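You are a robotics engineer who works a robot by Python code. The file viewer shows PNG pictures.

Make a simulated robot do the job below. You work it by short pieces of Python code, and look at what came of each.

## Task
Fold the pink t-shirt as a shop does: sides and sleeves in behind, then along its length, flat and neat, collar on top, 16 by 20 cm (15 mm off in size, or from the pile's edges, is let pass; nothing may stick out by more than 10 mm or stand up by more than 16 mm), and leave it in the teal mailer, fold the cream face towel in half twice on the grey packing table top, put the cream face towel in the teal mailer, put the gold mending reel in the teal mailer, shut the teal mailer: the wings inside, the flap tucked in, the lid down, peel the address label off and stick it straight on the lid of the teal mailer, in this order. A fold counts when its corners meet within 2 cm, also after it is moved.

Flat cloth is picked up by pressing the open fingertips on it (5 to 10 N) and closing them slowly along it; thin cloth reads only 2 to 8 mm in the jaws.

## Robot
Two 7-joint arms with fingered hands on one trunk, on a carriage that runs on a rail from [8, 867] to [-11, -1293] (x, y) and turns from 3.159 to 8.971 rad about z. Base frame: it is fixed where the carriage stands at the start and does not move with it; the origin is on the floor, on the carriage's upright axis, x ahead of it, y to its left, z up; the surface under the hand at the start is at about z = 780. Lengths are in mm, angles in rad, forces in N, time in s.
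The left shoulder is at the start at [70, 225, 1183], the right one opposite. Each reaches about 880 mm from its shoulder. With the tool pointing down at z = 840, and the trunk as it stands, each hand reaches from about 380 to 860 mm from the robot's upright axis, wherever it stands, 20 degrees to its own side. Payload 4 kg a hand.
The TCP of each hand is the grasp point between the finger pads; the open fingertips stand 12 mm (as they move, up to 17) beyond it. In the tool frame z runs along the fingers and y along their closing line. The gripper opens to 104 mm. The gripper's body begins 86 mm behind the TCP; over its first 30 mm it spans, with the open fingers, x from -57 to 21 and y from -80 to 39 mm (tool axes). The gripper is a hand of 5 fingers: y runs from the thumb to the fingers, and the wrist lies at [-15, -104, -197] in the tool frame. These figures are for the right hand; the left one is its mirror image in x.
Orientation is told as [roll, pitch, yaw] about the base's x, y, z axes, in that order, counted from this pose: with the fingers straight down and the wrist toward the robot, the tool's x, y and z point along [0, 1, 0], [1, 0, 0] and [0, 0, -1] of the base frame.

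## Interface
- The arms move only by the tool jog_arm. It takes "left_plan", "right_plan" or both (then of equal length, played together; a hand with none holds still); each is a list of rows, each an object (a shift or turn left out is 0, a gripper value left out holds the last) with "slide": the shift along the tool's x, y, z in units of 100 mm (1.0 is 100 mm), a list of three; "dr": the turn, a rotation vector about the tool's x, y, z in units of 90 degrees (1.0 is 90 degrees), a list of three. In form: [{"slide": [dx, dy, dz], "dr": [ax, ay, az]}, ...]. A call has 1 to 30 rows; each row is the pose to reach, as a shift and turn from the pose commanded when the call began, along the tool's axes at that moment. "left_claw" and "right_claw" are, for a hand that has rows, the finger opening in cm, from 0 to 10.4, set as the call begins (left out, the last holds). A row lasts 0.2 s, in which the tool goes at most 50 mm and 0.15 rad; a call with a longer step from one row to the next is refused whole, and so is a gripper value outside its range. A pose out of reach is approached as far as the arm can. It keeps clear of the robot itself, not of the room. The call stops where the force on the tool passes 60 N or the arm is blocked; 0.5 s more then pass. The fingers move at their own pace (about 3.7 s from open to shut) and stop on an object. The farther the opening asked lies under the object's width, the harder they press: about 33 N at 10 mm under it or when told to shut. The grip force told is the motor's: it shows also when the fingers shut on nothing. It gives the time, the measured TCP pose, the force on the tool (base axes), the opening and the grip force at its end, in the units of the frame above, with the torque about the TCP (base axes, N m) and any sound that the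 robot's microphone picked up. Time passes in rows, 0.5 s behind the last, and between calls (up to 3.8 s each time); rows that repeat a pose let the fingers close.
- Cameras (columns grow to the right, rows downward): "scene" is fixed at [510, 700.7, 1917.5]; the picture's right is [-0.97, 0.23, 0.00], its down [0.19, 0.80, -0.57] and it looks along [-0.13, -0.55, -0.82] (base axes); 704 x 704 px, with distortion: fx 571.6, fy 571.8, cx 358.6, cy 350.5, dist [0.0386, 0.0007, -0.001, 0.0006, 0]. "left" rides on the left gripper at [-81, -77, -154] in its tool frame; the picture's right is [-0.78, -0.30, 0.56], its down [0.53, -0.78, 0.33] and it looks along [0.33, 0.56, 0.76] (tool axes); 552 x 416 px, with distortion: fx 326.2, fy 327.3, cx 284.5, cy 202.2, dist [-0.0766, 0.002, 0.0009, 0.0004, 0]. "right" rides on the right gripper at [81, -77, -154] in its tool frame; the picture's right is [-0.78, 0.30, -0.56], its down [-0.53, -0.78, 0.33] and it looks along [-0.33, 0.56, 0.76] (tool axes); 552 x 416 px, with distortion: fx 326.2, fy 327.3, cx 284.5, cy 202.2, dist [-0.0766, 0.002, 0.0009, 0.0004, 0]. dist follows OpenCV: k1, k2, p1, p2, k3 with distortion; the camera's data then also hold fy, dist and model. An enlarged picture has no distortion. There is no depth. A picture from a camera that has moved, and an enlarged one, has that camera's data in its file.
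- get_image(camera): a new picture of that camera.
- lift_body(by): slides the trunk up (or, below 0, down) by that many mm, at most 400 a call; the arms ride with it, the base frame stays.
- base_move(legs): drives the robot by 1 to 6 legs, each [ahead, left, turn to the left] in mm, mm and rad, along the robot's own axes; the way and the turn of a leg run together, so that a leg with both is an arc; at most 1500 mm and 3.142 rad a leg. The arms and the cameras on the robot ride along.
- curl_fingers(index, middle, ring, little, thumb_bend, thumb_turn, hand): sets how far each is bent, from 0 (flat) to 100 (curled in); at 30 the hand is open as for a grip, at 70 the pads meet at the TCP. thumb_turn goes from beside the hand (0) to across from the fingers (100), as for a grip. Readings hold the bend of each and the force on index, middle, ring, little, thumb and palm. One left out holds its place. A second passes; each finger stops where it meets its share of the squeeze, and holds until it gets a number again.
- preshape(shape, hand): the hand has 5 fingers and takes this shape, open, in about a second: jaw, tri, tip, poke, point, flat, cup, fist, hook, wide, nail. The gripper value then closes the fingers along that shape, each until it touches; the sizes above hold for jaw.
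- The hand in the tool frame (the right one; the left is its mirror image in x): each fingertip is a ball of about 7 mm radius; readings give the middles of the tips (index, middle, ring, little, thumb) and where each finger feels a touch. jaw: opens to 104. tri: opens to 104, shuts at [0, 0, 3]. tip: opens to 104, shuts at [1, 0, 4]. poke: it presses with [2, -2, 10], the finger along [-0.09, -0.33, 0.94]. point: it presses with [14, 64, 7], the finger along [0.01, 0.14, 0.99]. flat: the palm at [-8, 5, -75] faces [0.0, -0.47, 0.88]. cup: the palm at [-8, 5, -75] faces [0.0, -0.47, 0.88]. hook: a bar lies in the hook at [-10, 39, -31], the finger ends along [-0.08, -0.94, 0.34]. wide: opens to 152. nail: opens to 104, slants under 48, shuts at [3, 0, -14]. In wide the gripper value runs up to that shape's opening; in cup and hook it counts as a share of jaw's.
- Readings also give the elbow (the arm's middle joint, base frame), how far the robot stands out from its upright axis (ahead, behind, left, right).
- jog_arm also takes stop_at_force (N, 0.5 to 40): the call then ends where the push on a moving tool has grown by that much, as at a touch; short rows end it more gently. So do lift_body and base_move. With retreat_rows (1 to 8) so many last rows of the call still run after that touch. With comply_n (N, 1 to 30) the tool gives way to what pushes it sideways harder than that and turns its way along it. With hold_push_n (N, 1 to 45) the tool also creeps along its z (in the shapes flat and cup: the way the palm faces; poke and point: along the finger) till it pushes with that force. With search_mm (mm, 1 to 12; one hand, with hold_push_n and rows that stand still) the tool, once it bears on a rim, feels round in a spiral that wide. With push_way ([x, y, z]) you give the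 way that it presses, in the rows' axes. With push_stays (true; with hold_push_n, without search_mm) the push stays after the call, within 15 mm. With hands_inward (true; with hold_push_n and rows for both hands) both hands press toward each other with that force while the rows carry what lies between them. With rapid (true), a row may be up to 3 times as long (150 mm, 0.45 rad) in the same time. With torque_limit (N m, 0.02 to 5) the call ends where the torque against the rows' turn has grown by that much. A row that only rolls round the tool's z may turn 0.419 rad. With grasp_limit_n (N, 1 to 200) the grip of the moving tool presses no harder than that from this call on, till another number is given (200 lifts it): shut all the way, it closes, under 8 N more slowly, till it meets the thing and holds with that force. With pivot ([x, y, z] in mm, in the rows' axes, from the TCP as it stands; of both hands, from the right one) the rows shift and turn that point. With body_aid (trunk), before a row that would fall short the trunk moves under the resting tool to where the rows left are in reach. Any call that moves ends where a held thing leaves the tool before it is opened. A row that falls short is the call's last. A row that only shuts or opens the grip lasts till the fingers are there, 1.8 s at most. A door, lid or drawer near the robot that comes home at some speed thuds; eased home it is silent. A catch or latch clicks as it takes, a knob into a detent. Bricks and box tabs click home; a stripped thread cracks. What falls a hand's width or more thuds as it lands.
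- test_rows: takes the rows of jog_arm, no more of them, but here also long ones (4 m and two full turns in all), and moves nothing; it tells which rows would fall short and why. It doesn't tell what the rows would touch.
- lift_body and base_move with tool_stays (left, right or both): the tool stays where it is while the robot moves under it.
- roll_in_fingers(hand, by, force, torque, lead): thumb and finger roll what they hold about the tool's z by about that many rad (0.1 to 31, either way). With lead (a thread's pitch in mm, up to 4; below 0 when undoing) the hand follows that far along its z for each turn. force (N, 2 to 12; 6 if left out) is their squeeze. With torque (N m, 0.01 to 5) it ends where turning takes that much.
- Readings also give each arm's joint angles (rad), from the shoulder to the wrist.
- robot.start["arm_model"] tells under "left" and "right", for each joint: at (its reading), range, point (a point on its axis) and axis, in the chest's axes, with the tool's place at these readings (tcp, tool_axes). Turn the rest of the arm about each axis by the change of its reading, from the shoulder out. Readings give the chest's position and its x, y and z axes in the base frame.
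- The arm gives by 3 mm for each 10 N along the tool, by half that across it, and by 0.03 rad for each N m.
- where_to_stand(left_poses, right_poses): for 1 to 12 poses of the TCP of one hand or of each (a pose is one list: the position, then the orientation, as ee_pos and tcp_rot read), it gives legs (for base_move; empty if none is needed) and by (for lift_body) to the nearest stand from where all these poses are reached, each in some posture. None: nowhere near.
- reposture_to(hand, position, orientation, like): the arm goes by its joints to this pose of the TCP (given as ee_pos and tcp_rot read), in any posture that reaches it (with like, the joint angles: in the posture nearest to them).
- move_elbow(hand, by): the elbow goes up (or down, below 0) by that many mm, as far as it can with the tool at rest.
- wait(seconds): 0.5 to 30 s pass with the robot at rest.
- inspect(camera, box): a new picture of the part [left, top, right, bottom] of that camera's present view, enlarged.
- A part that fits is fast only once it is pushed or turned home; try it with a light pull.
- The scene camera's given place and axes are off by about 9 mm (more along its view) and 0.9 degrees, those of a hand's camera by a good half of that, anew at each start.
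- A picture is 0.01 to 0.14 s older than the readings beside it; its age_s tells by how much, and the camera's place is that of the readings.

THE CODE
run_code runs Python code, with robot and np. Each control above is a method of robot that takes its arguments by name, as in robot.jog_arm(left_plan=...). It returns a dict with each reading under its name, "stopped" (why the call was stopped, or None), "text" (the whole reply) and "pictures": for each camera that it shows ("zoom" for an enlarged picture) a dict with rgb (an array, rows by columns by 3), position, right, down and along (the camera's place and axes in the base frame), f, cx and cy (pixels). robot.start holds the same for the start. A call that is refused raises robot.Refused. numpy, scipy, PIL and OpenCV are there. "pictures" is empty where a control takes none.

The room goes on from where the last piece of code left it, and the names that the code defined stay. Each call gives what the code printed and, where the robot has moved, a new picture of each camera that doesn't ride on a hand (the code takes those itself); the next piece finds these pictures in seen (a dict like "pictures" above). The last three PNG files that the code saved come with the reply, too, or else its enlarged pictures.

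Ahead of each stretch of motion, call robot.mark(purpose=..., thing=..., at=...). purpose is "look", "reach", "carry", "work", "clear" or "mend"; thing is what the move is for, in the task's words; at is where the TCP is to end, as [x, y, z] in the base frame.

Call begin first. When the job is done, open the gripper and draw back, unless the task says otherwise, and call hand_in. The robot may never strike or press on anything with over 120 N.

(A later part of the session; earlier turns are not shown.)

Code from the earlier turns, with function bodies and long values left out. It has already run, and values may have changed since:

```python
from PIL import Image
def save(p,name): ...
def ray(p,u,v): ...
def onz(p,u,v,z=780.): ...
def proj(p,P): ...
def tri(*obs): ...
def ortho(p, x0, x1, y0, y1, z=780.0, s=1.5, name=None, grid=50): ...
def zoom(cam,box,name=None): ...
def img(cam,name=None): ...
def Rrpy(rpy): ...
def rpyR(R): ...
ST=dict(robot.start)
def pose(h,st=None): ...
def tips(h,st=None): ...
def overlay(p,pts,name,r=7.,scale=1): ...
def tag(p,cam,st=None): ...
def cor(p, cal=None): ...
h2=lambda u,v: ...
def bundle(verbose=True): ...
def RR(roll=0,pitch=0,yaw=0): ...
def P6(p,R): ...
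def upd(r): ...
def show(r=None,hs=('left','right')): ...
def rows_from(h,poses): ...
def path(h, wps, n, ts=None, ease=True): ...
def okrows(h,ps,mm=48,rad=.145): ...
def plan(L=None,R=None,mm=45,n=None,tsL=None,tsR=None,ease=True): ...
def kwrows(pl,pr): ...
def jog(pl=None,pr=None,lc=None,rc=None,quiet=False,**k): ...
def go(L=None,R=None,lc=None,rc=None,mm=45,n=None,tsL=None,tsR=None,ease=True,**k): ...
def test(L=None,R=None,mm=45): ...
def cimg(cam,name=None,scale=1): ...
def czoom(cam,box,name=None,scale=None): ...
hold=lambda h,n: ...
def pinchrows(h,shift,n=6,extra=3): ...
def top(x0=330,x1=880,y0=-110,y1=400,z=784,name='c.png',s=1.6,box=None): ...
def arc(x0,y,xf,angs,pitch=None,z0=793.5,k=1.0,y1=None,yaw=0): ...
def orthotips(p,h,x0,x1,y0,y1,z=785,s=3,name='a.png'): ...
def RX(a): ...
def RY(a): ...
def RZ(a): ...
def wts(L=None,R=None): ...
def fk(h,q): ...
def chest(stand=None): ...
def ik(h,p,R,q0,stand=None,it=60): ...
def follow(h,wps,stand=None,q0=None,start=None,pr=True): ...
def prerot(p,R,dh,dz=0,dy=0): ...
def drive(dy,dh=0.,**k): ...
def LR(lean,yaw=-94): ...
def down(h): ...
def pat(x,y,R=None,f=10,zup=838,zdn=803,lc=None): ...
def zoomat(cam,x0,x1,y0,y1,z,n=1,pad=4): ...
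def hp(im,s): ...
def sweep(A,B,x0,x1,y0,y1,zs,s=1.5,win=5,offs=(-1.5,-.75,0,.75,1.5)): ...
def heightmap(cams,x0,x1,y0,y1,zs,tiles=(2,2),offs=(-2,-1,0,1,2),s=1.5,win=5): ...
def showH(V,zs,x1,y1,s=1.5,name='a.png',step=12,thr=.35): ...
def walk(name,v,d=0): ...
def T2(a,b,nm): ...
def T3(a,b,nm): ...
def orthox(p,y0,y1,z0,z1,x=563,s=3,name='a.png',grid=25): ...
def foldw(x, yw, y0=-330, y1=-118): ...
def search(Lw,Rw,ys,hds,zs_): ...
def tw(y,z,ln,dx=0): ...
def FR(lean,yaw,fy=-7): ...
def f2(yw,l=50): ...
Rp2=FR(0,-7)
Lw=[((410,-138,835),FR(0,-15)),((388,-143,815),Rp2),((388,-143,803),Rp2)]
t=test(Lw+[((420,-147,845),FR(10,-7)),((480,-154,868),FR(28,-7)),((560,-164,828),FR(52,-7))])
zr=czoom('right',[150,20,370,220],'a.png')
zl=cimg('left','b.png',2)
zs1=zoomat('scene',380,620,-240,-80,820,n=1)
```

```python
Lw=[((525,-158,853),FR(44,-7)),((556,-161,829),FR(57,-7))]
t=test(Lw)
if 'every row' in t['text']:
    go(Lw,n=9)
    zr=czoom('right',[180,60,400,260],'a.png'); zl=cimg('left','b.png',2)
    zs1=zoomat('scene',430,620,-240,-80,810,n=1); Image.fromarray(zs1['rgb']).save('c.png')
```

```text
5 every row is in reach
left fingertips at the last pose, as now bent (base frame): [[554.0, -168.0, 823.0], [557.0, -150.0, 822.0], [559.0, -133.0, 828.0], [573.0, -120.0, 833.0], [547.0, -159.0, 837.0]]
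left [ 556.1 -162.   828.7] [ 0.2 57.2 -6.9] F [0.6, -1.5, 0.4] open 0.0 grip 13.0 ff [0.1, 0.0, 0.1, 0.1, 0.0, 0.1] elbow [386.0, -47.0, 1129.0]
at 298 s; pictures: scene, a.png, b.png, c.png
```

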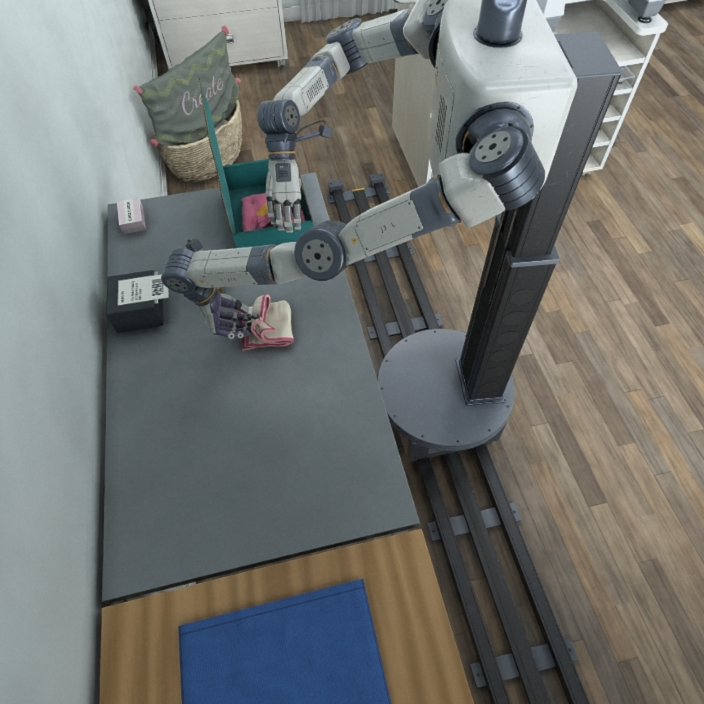

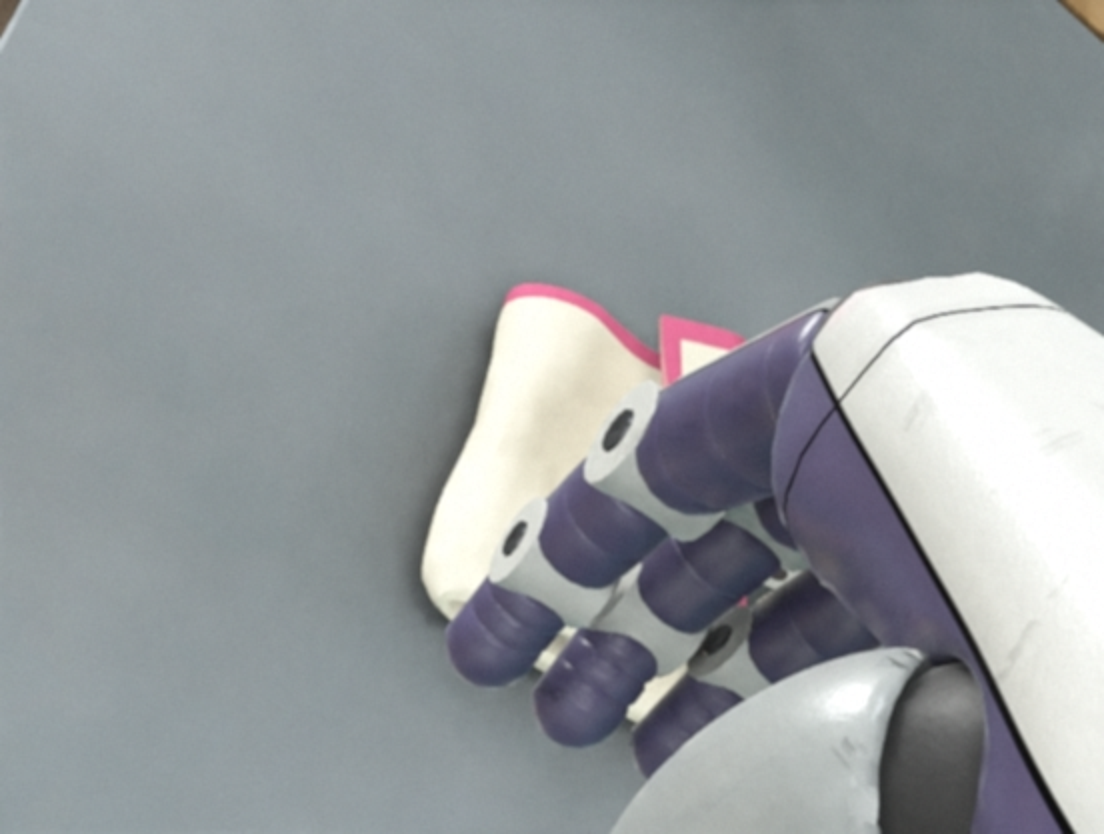

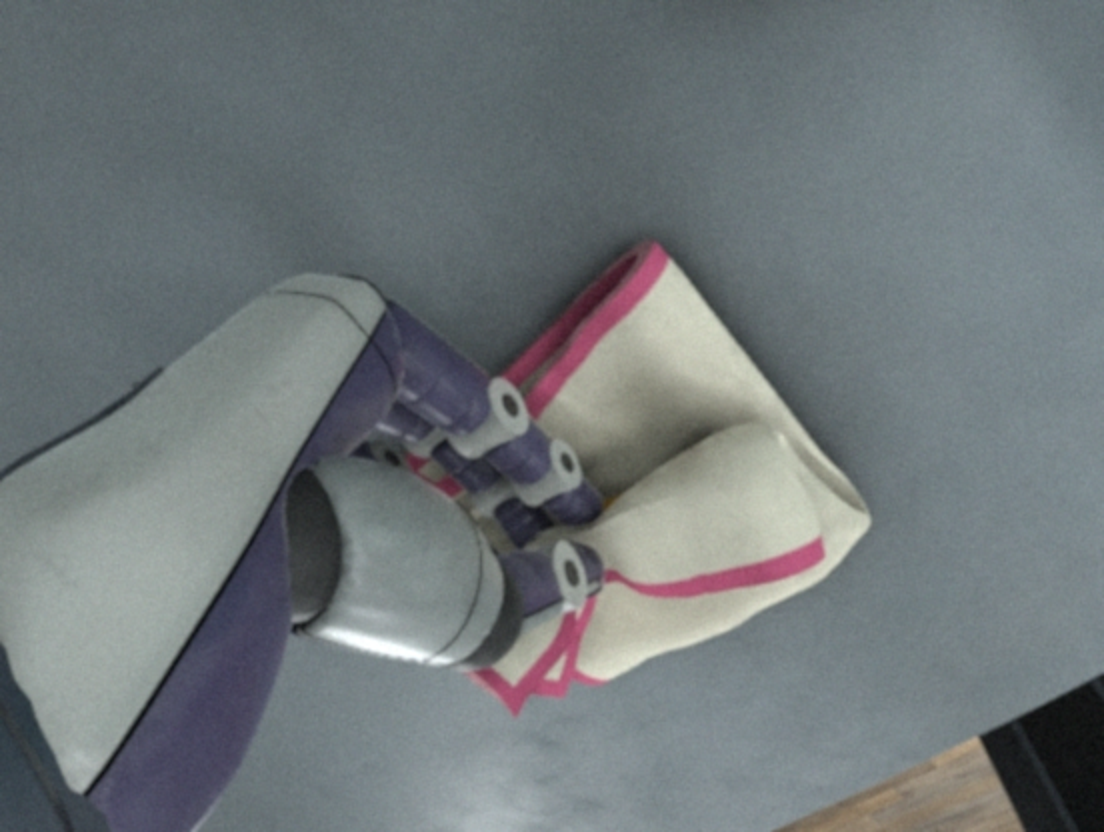

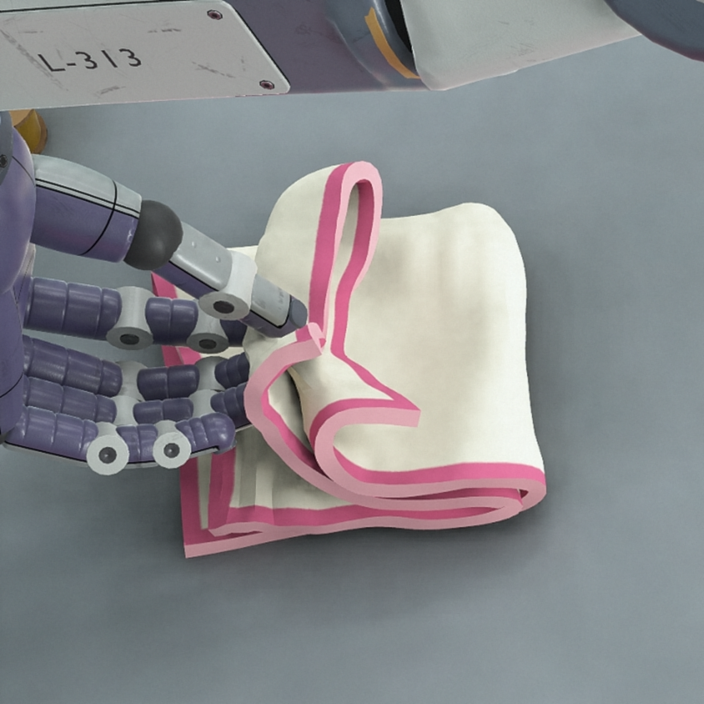

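```python
for nm,u,v,z in [('spine L',545,485,792),('spine M',527,390,792),('spine R',525,265,795),('FB',185,545,785.5),('FT',209,527,790),('far R',151,272,789)]:
    print(nm,onz(zs1,u,v,z))
print(tri((zs1,419,412),(cor(zl),*h2(566,694))), tri((zs1,322,338),(cor(zl),*h2(516,715))))
```

```text
spine L [ 471.5 -102.4  792. ]
spine M [ 470.4 -142.9  792. ]
spine R [ 461.7 -194.1  795. ]
FB [ 592.7 -112.2  785.5]
FT [ 583.6 -114.2  790. ]
far R [ 589.  -227.7  789. ]
(array([ 507.3, -113. ,  831.9]), [0.3, 0.3]) (array([ 534.4, -126. ,  862.1]), [1.5, 1.5])
at 298 s; pictures: none, as the robot has not moved
```

```python
go([((560,-162,829),FR(57,-7))],n=4,lc=30,quiet=True)
Lw=[((572,-163,846),FR(45,-7)),((548,-160,868),FR(18,-7)),((512,-156,858),FR(0,-7))]
t=test(Lw)
if 'every row' in t['text']:
    go(Lw,n=10,lc=62)
    print(tips('left'))
    zl=cimg('left','b.png',2)
    zs1=zoomat('scene',430,620,-240,-80,810,n=1); Image.fromarray(zs1['rgb']).save('c.png')
```

```text
9 every row is in reach
left fingertips at the last pose, as now bent (base frame): [[533.0, -165.0, 854.0], [536.0, -148.0, 854.0], [538.0, -131.0, 858.0], [542.0, -118.0, 870.0], [489.0, -154.0, 855.0]]
left [ 512.2 -156.6  858. ] [-0.3 -0.3 -6.8] F [-0.3, -0.1, 0.1] open 61.2 grip 0.0 ff [0.0, 0.0, 0.0, 0.1, 0.0, 0.0] elbow [256.0, 152.0, 1030.0]
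[[ 548.7 -166.9  854.1]
 [ 550.9 -150.2  854.4]
 [ 553.1 -133.7  857.9]
 [ 557.8 -118.7  869.8]
 [ 473.3 -151.8  854.7]]
at 302 s; pictures: scene, b.png, c.png
```

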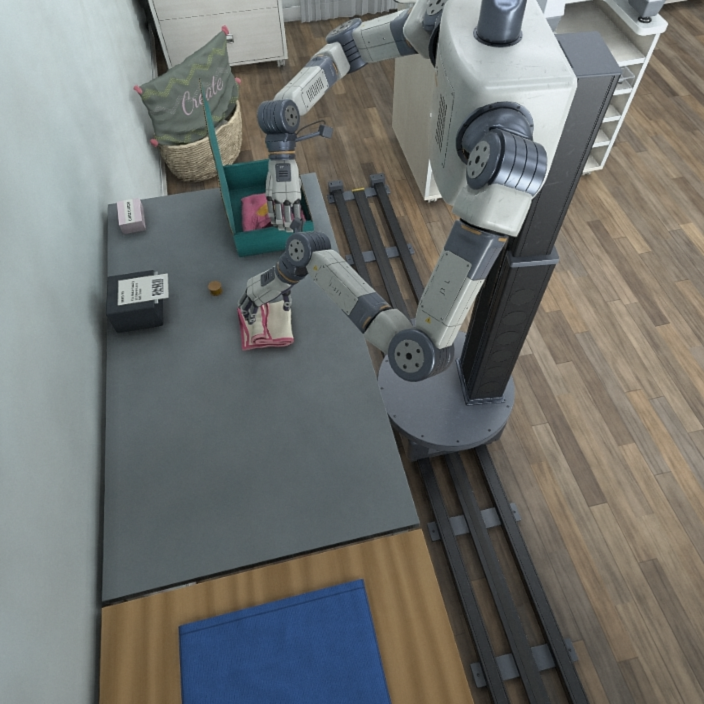

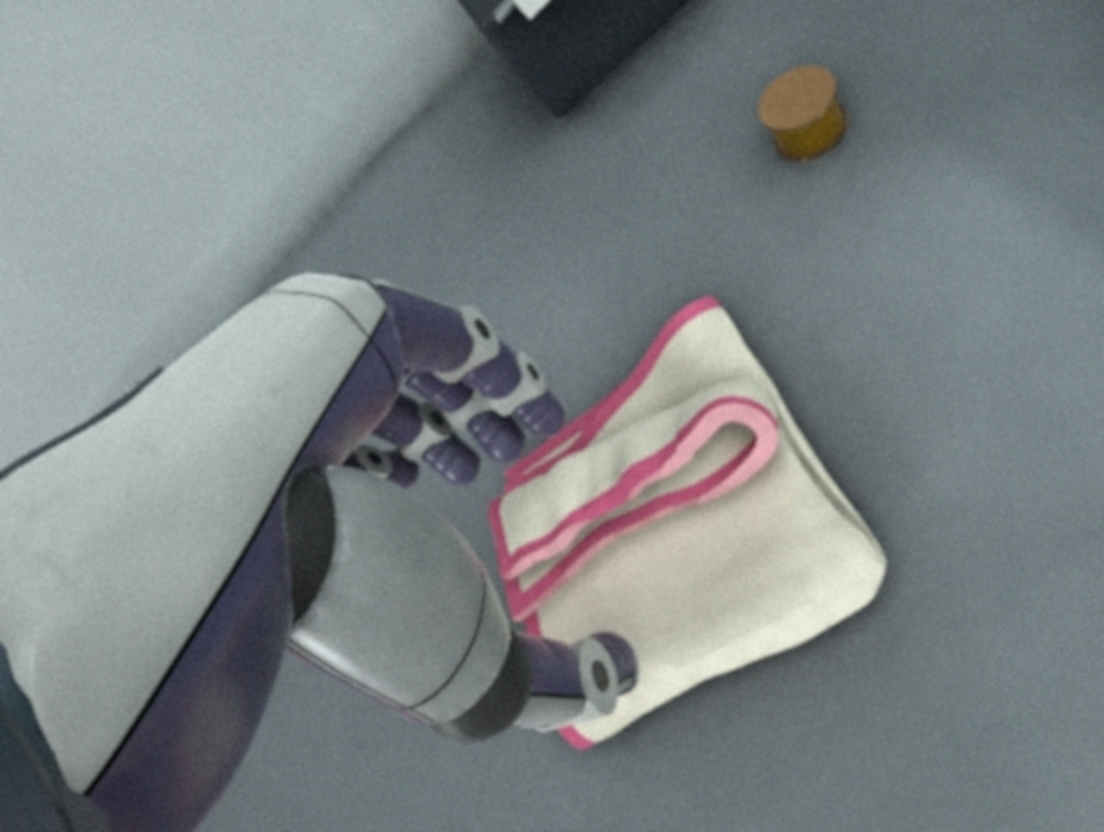

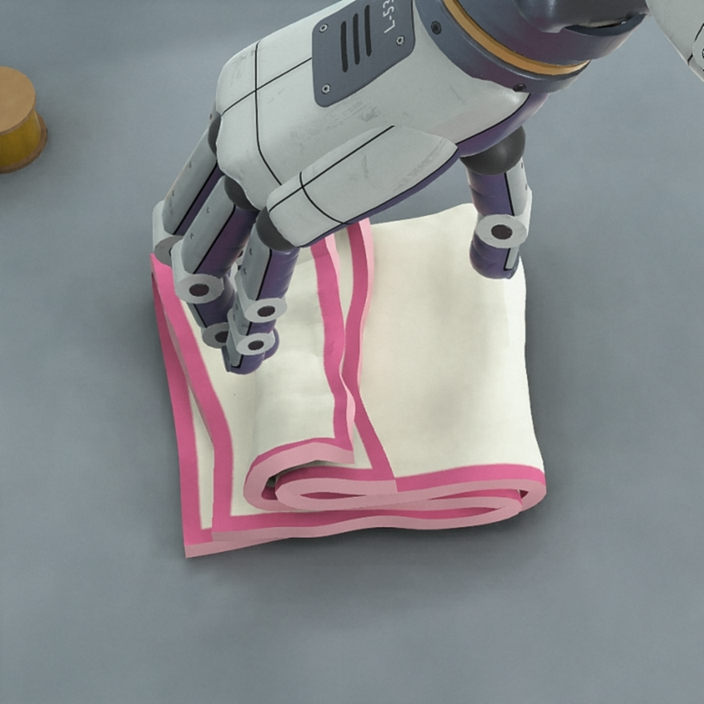

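```python
zs2=np.arange(784,840,1.)
V=heightmap(('left','scene'),470,590,-226,-106,zs2,tiles=(1,1),offs=(-2,-1,0,1,2),win=7)
Hh,C=showH(V,zs2,590,-106,step=8,thr=.3)
zl=czoom('left',[230,130,460,390],'b.png')
orthotips(zl,['left'],450,620,-250,-90,z=808,s=5,name='c.png')
```

```text
{-2: 0.379, -1: 0.396, 0: 0.378, 1: 0.349, 2: 0.343}
   y -110 -118 -126 -134 -142 -150 -158 -166 -174 -182 -190 -198 -206 -214 -222
 586    .  787  787  787  787  787    .  794  793  794  794    .    .  801  791
 578    .  796  790  789  789  789  792  793  793  794    .    .    .    .  801
 570    .    .    .    .  792  791  792  793    .    .    .    .    .    .    .
 562    .    .    .    .    .  792    .    .    .    .    .    .    .    .    .
 554    .    .    .    .    .    .    .    .    .    .    .    .    .    .    .
 546    .    .  822  819  818  795    .    .    .    .    .    .    .    .    .
 538    .  821  819  819  795  794  818  820  822  822    .    .    .    .    .
 530  821  820  819  795  794  793  806  803  802  802  805  807    .    .    .
 522  810  808  808  795  794  809  807  805  804  805  807  809  785    .    .
 514  805    .  808  808  809  808  807  806  805  806  808  810  813    .  797
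 506    .    .    .    .    .    .  807  806  806  807  809  810    .  797  797
 498  799    .    .    .    .    .  796  798  798    .    .    .  797  797  797
 490  790  790  790  790  785  787  786  799  795    .    .    .    .  798  798
 482  790  790  790  788  788  789  789  784    .    .  814    .    .    .  799
 474  790  790  789  788  788  790  790  785  784    .    .    .    .    .    .
at 302 s; pictures: a.png, b.png, c.png
```

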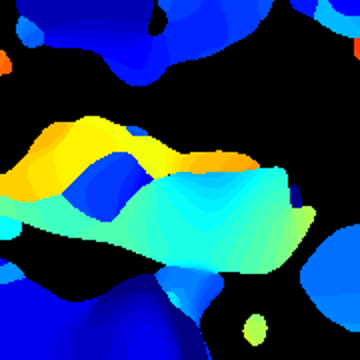

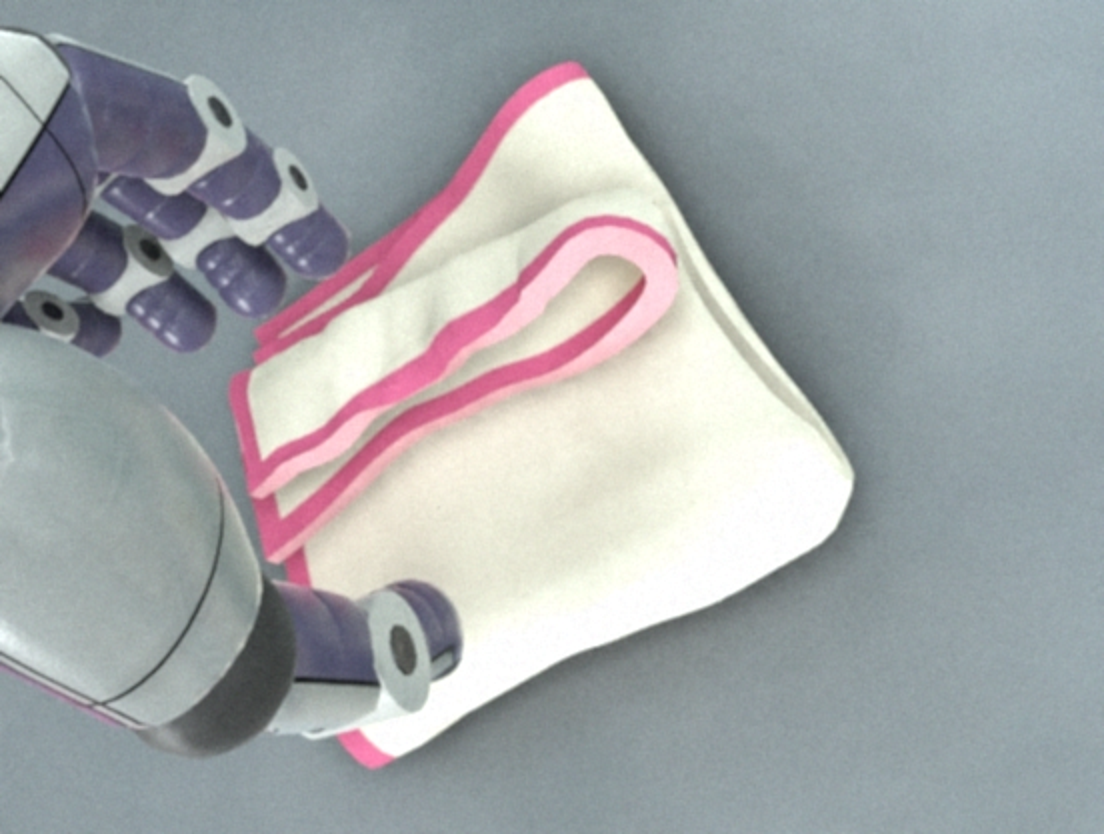

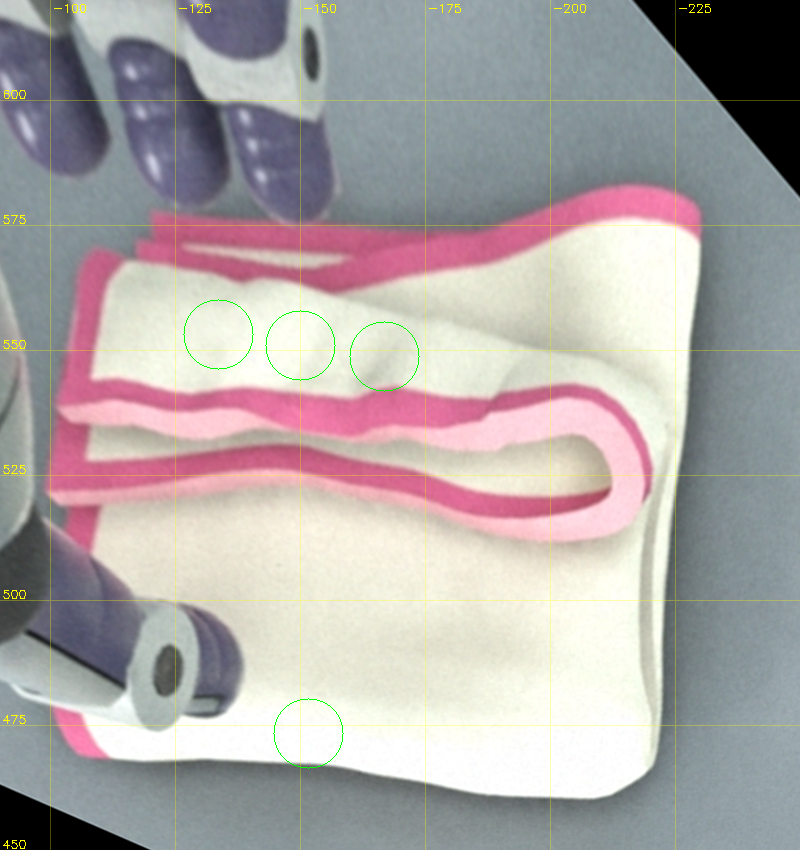

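```python
robot.mark(purpose='mend',thing='cream face towel',at=[572,-162,814])
Rq=FR(0,-5)
go([((548,-161,838),Rq),((561,-162,822),Rq),((562,-162,814.5),Rq)],lc=96,n=8)
print(tips('left'))
go([((572,-163,814.5),Rq)],lc=40,n=10,ease=False)
print(tips('left'))
zl=czoom('left',[200,110,460,390],'b.png')
zs1=zoomat('scene',450,630,-240,-80,810,n=1); Image.fromarray(zs1['rgb']).save('c.png')
```

```text
left [ 562.1 -162.2  814.4] [ 0.2 -0.2 -5.2] F [-0.1, 0.1, 0.1] open 96.1 grip 0.1 ff [0.1, 0.1, 0.0, 0.0, 0.0, 0.0] elbow [274.0, 123.0, 1027.0]
[[ 616.9 -173.5  810.2]
 [ 617.1 -156.7  810.8]
 [ 619.2 -139.4  814.2]
 [ 616.9 -125.   831.1]
 [ 506.3 -157.2  810.6]]
STOPPED: stopped in row 9 (left hand): the held thing left the tool; the commanded pose is now the measured one
left [ 569.9 -162.   813.8] [-0.2  0.4 -4.7] F [-0.2, 0.1, 0.1] open 36.9 grip 0.0 ff [0.1, 0.1, 0.1, 0.1, 0.0, 0.0] elbow [278.0, 119.0, 1028.0]
[[ 594.8 -169.7  809.4]
 [ 597.4 -153.7  809.1]
 [ 599.7 -136.   813.5]
 [ 602.1 -121.7  825.7]
 [ 543.3 -160.1  810.4]]
at 306 s; pictures: scene, b.png, c.png
```

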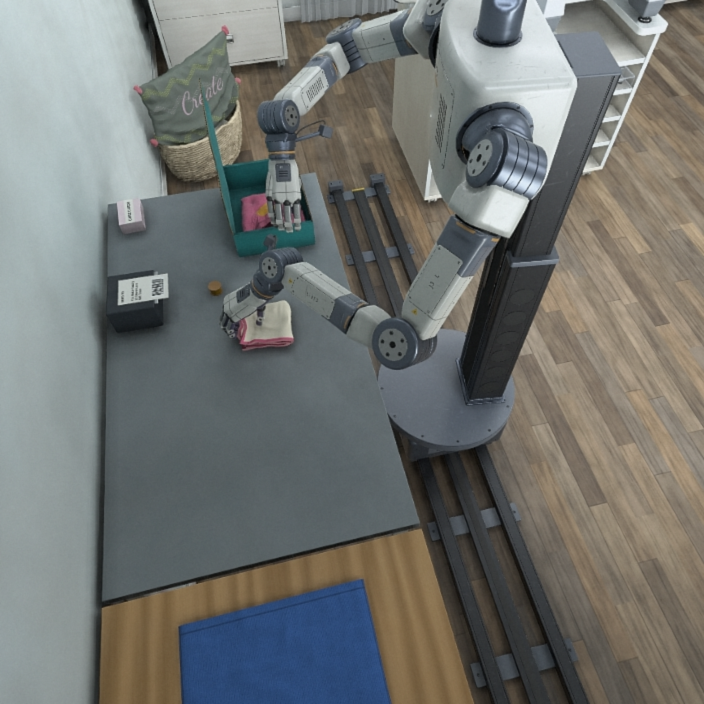

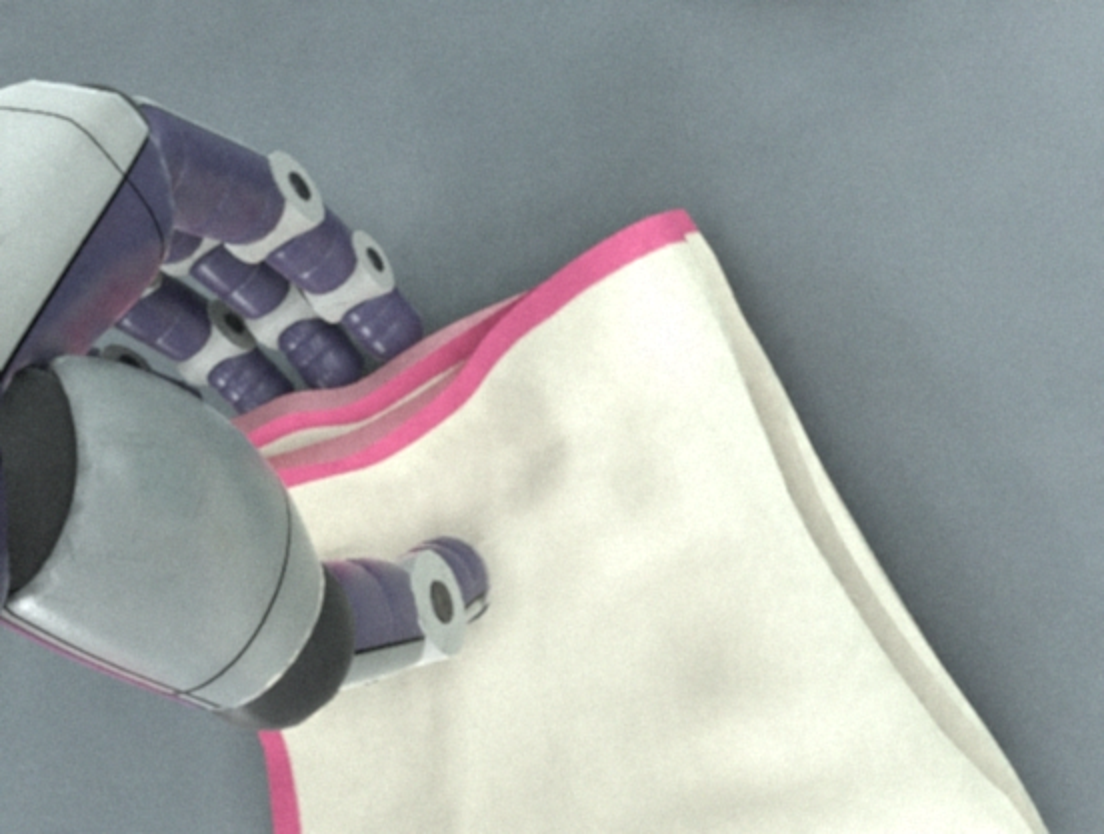

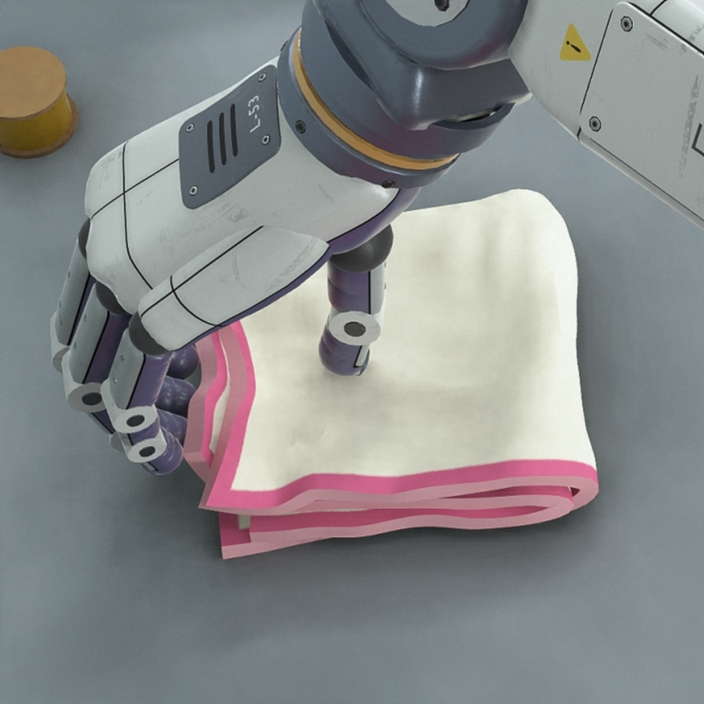

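```python
go([((569,-162.5,816),Rq)]*1,lc=0,n=9,grasp_limit_n=12,ease=False)
print(ST['left_fingertips'])
zl=czoom('left',[200,110,460,390],'b.png')
zs1=zoomat('scene',450,630,-240,-80,810,n=1); Image.fromarray(zs1['rgb']).save('c.png')
```

```text
left [ 569.1 -162.9  816.4] [-0.2 -0.2 -5.2] F [-0.1, 0.0, 0.1] open 0.0 grip 12.0 ff [0.0, 0.0, 0.0, 0.0, 0.0, 0.1] elbow [277.0, 121.0, 1028.1]
[[-6.6, 5.8, 5.7], [10.6, 5.3, 5.1], [28.7, -0.1, -0.4], [42.9, 2.1, -12.0], [0.1, -10.3, 4.8]]
at 308 s; pictures: scene, b.png, c.png
```

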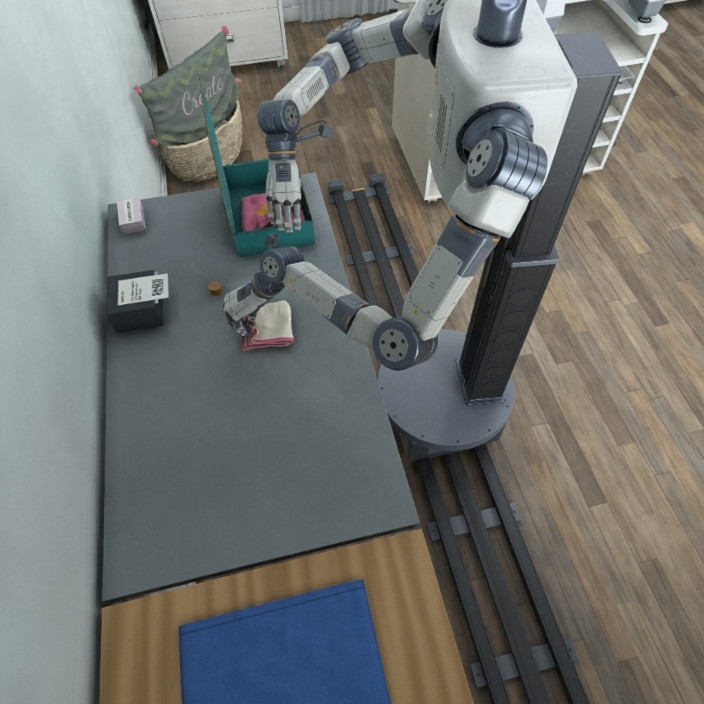

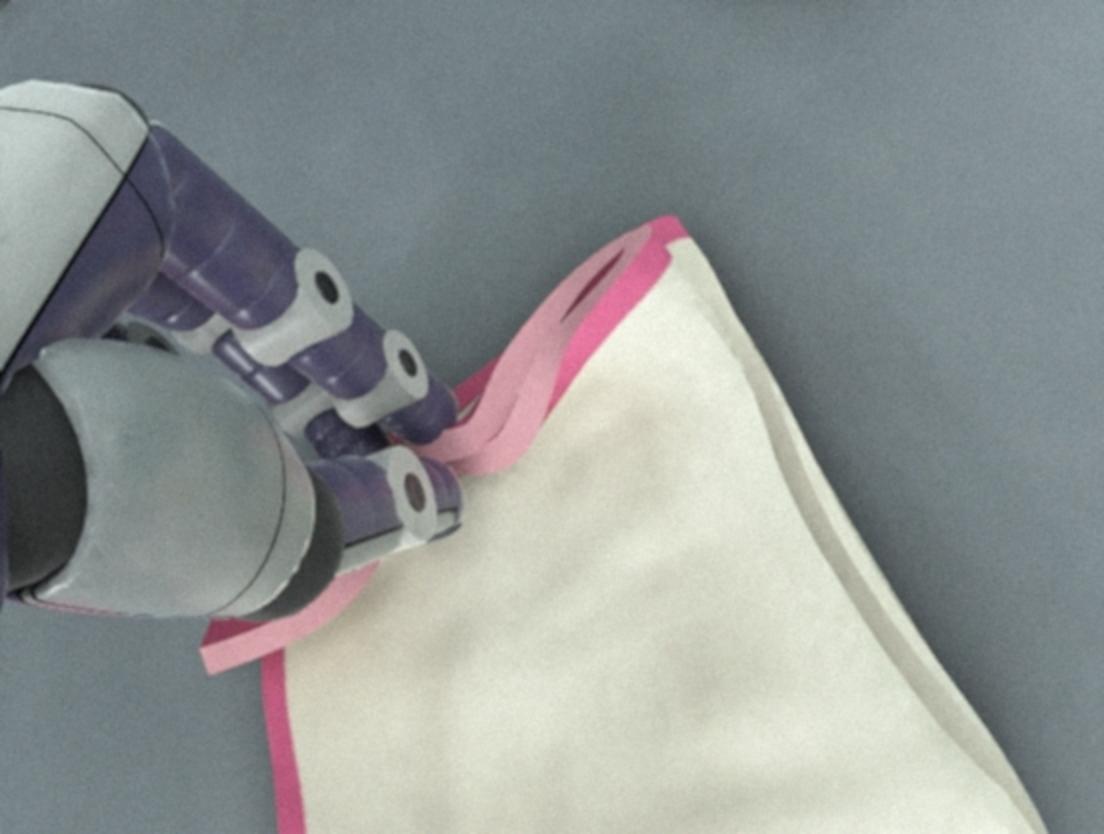

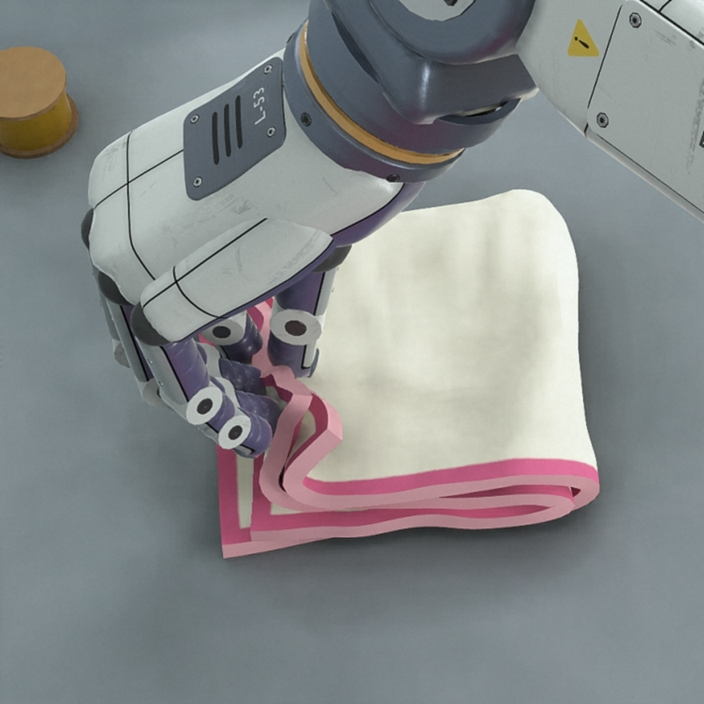

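```python
robot.mark(purpose='work',thing='cream face towel',at=[565,-163,826])
Lw=[((552,-161,848),Rq),((510,-157,874),Rq),((482,-155,880),FR(0,-5))]
go(Lw,n=8,quiet=True)
zs1=zoomat('scene',430,630,-240,-80,810,n=1); Image.fromarray(zs1['rgb']).save('a.png')
zl=cimg('left','b.png',2)
print(ST['left_fingertips'],ST['left_gripper_force'])
```

```text
[[-6.6, 5.8, 5.7], [10.6, 5.3, 5.1], [28.7, -0.1, -0.4], [42.9, 2.1, -12.0], [0.1, -10.3, 4.8]] 12.3
at 310 s; pictures: scene, a.png, b.png
```

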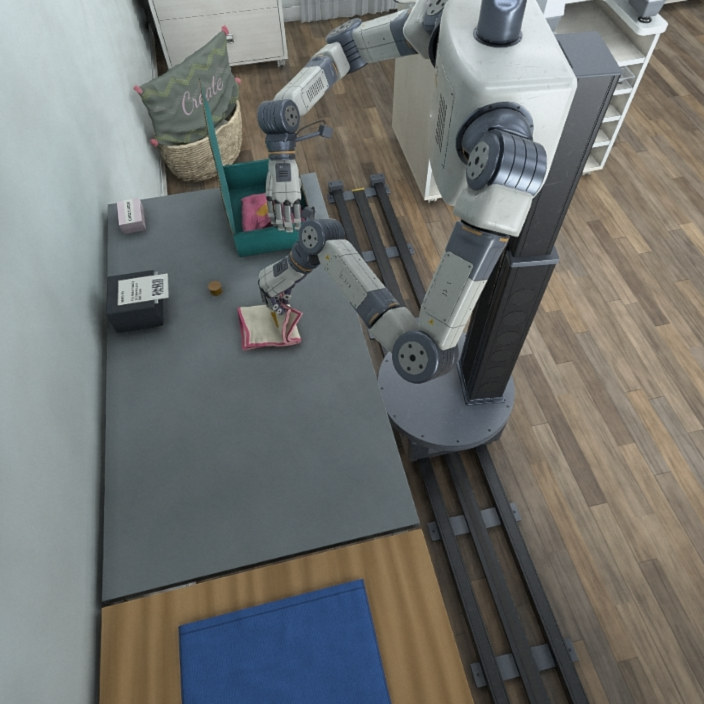

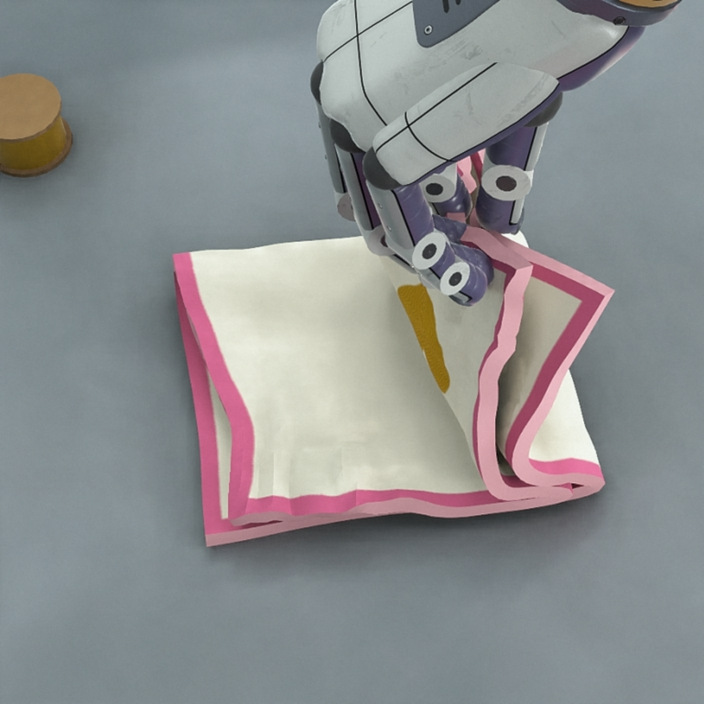

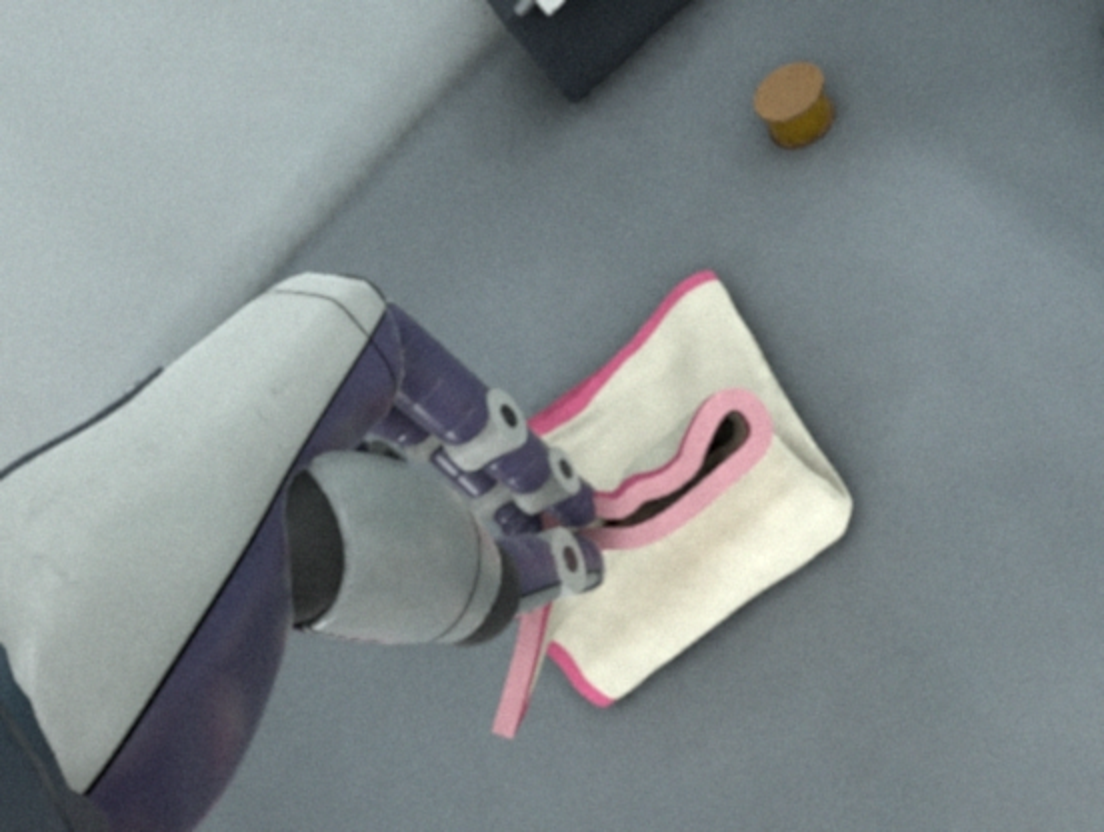

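```python
Lw=[((515,-158,866),FR(22,-5)),((548,-161,843),FR(42,-5)),((566,-162.5,818),FR(54,-5))]
go(Lw,n=11)
zs1=zoomat('scene',430,630,-240,-80,810,n=1); Image.fromarray(zs1['rgb']).save('a.png')
zl=cimg('left','b.png',2)
```

```text
left [ 566.3 -162.9  818.8] [ 2.  53.7 -4.1] F [0.5, -1.3, 0.5] open 0.0 grip 12.2 ff [0.1, 0.0, 0.1, 0.1, 0.0, 0.0] elbow [387.0, -45.0, 1129.0]
at 313 s; pictures: scene, a.png, b.png
```

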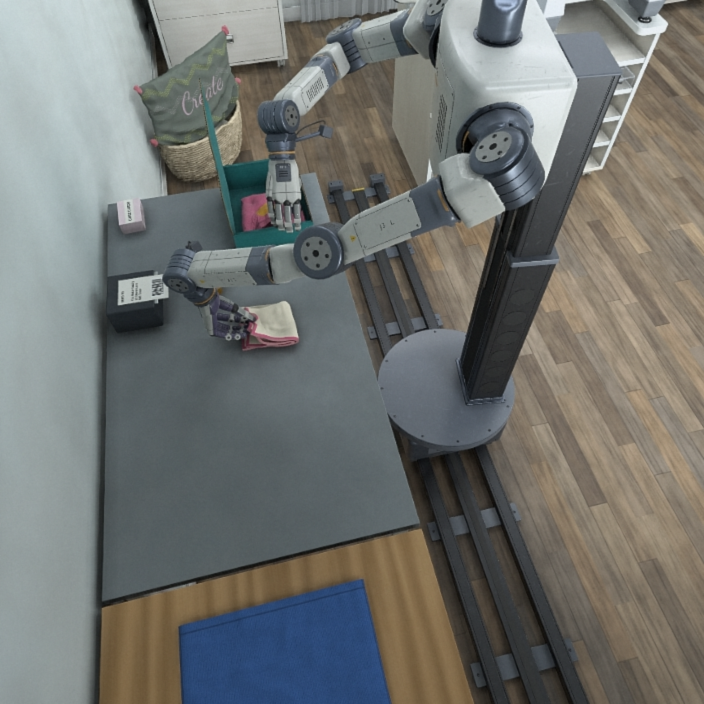

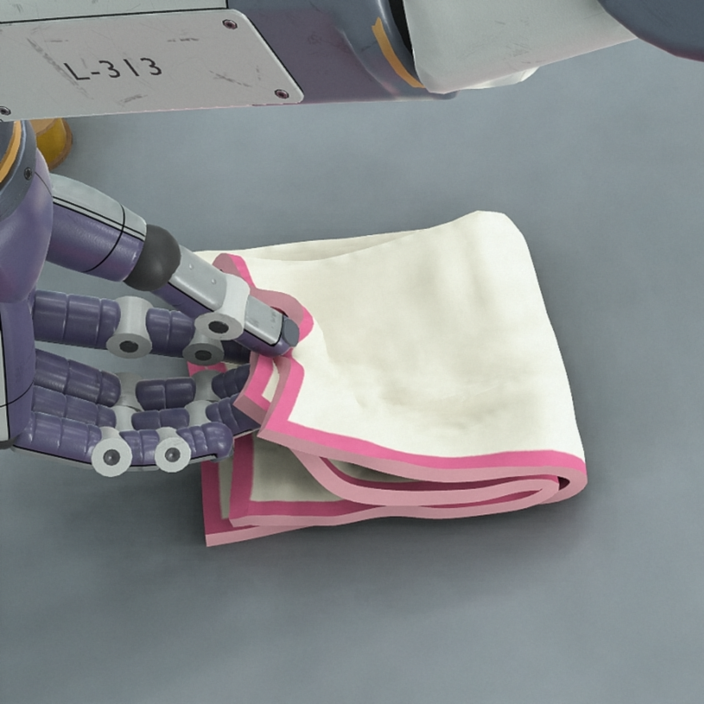

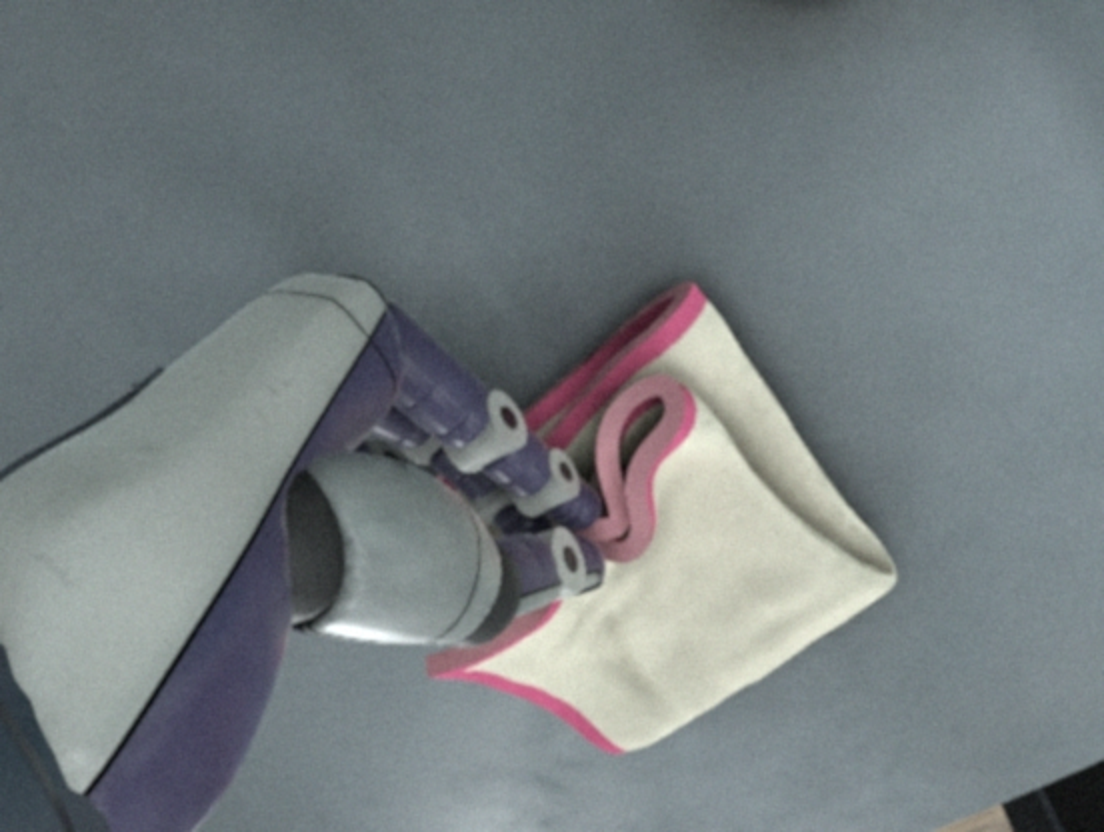

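```python
print('NB',tri((zs1,260,436),(cor(zl),*h2(428,665))))
for nm,u,v,z in [('spine L',586,470,792),('inner',559,487,792),('FB',206,534,785.5),('FT',231,517,790)]:
    print(nm,onz(zs1,u,v,z))
print('top fold end',tri((zs1,228,254),(cor(zl),*h2(680,385))),'bottom fold end',onz(cor(zl),*h2(696,285),789))
```

```text
NB (array([ 564.8, -109.4,  838.7]), [0.4, 0.4])
spine L [ 459.2 -102.1  792. ]
inner [469.7 -97.2 792. ]
FB [ 592.3 -112.1  785.5]
FT [ 582.6 -113.9  790. ]
top fold end (array([ 570. , -214.3,  806.8]), [3.1, 3.1]) bottom fold end [ 586.7 -231.8  789. ]
at 313 s; pictures: none, as the robot has not moved
```

```python
Lw=[((577,-168,817),FR(48,-5))]
t=test(Lw+[((600,-168,826),FR(38,-5)),((600,-165,870),FR(15,-15))])
if 'every row' in t['text']:
    go(Lw,n=4)
    zs1=zoomat('scene',430,630,-240,-80,810,n=1); Image.fromarray(zs1['rgb']).save('a.png')
```

```text
7 every row is in reach
left fingertips at the last pose, as now bent (base frame): [[601.0, -172.0, 864.0], [604.0, -155.0, 863.0], [606.0, -138.0, 869.0], [616.0, -125.0, 879.0], [589.0, -162.0, 867.0]]
left [ 576.3 -168.   816.2] [ 2.6 48.1 -3.6] F [0.4, -1.2, 0.5] open 0.0 grip 12.1 ff [0.1, 0.1, 0.1, 0.0, 0.0, 0.0] elbow [380.0, -26.0, 1113.0]
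at 314 s; pictures: scene, a.png
```

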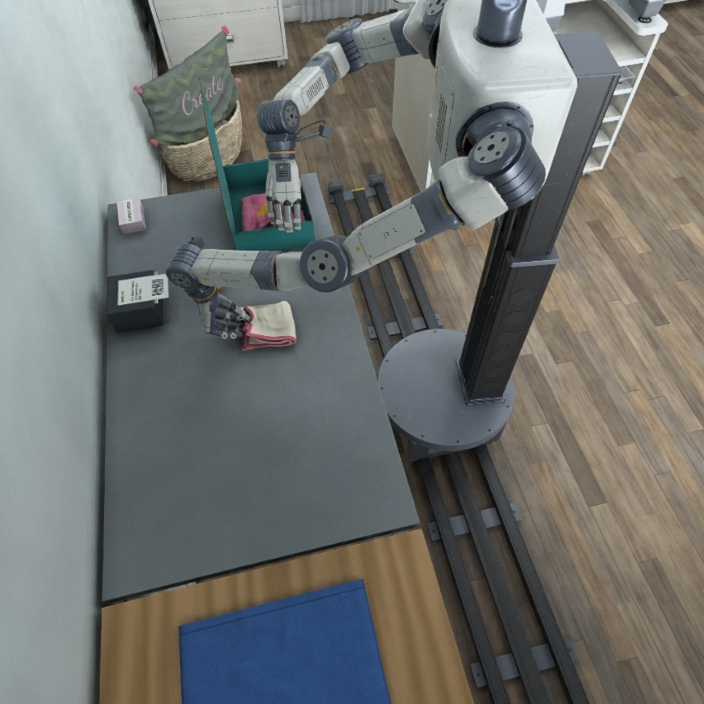

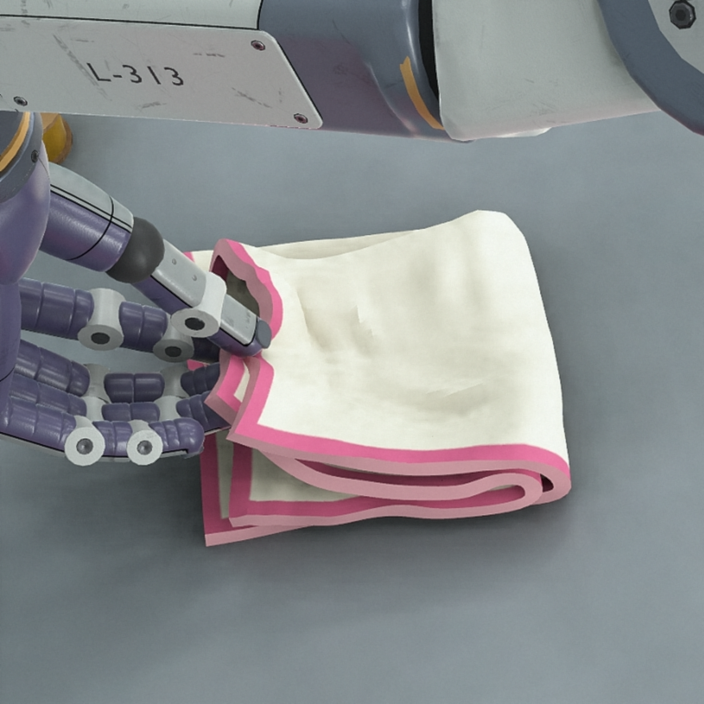

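```python
robot.mark(purpose='clear',thing='cream face towel',at=[545,-170,880])
go([((580,-168,821),FR(47,-5))],n=4,lc=22,quiet=True)
Lw=[((604,-168,832),FR(36,-5)),((600,-168,868),FR(12,-25)),((560,-170,880),LR(0,-65)),((535,-168,872),LR(0,-93))]
t=test(Lw)
if 'every row' in t['text']:
    go(Lw,lc=56,n=16)
    zs1=zoomat('scene',430,630,-240,-80,800,n=1); Image.fromarray(zs1['rgb']).save('a.png')
    zl=cimg('left','b.png',2)
    zr=czoom('right',[180,60,400,260],'c.png')
```

```text
18 every row is in reach
left fingertips at the last pose, as now bent (base frame): [[528.0, -185.0, 868.0], [545.0, -186.0, 868.0], [562.0, -188.0, 872.0], [577.0, -191.0, 884.0], [536.0, -149.0, 869.0]]
Traceback (most recent call last):
  File "code132", line 6, in <module>
    go(Lw,lc=56,n=16)
    ~~^^^^^^^^^^^^^^^
  File "code10", line 38, in go
    pl,pr=plan(L,R,mm,n,tsL,tsR,ease); return jog(pl,pr,lc,rc,**k)
          ~~~~^^^^^^^^^^^^^^^^^^^^^^^
  File "code10", line 23, in plan
    raise ValueError('path too long')
ValueError: path too long
at 316 s; pictures: scene
```

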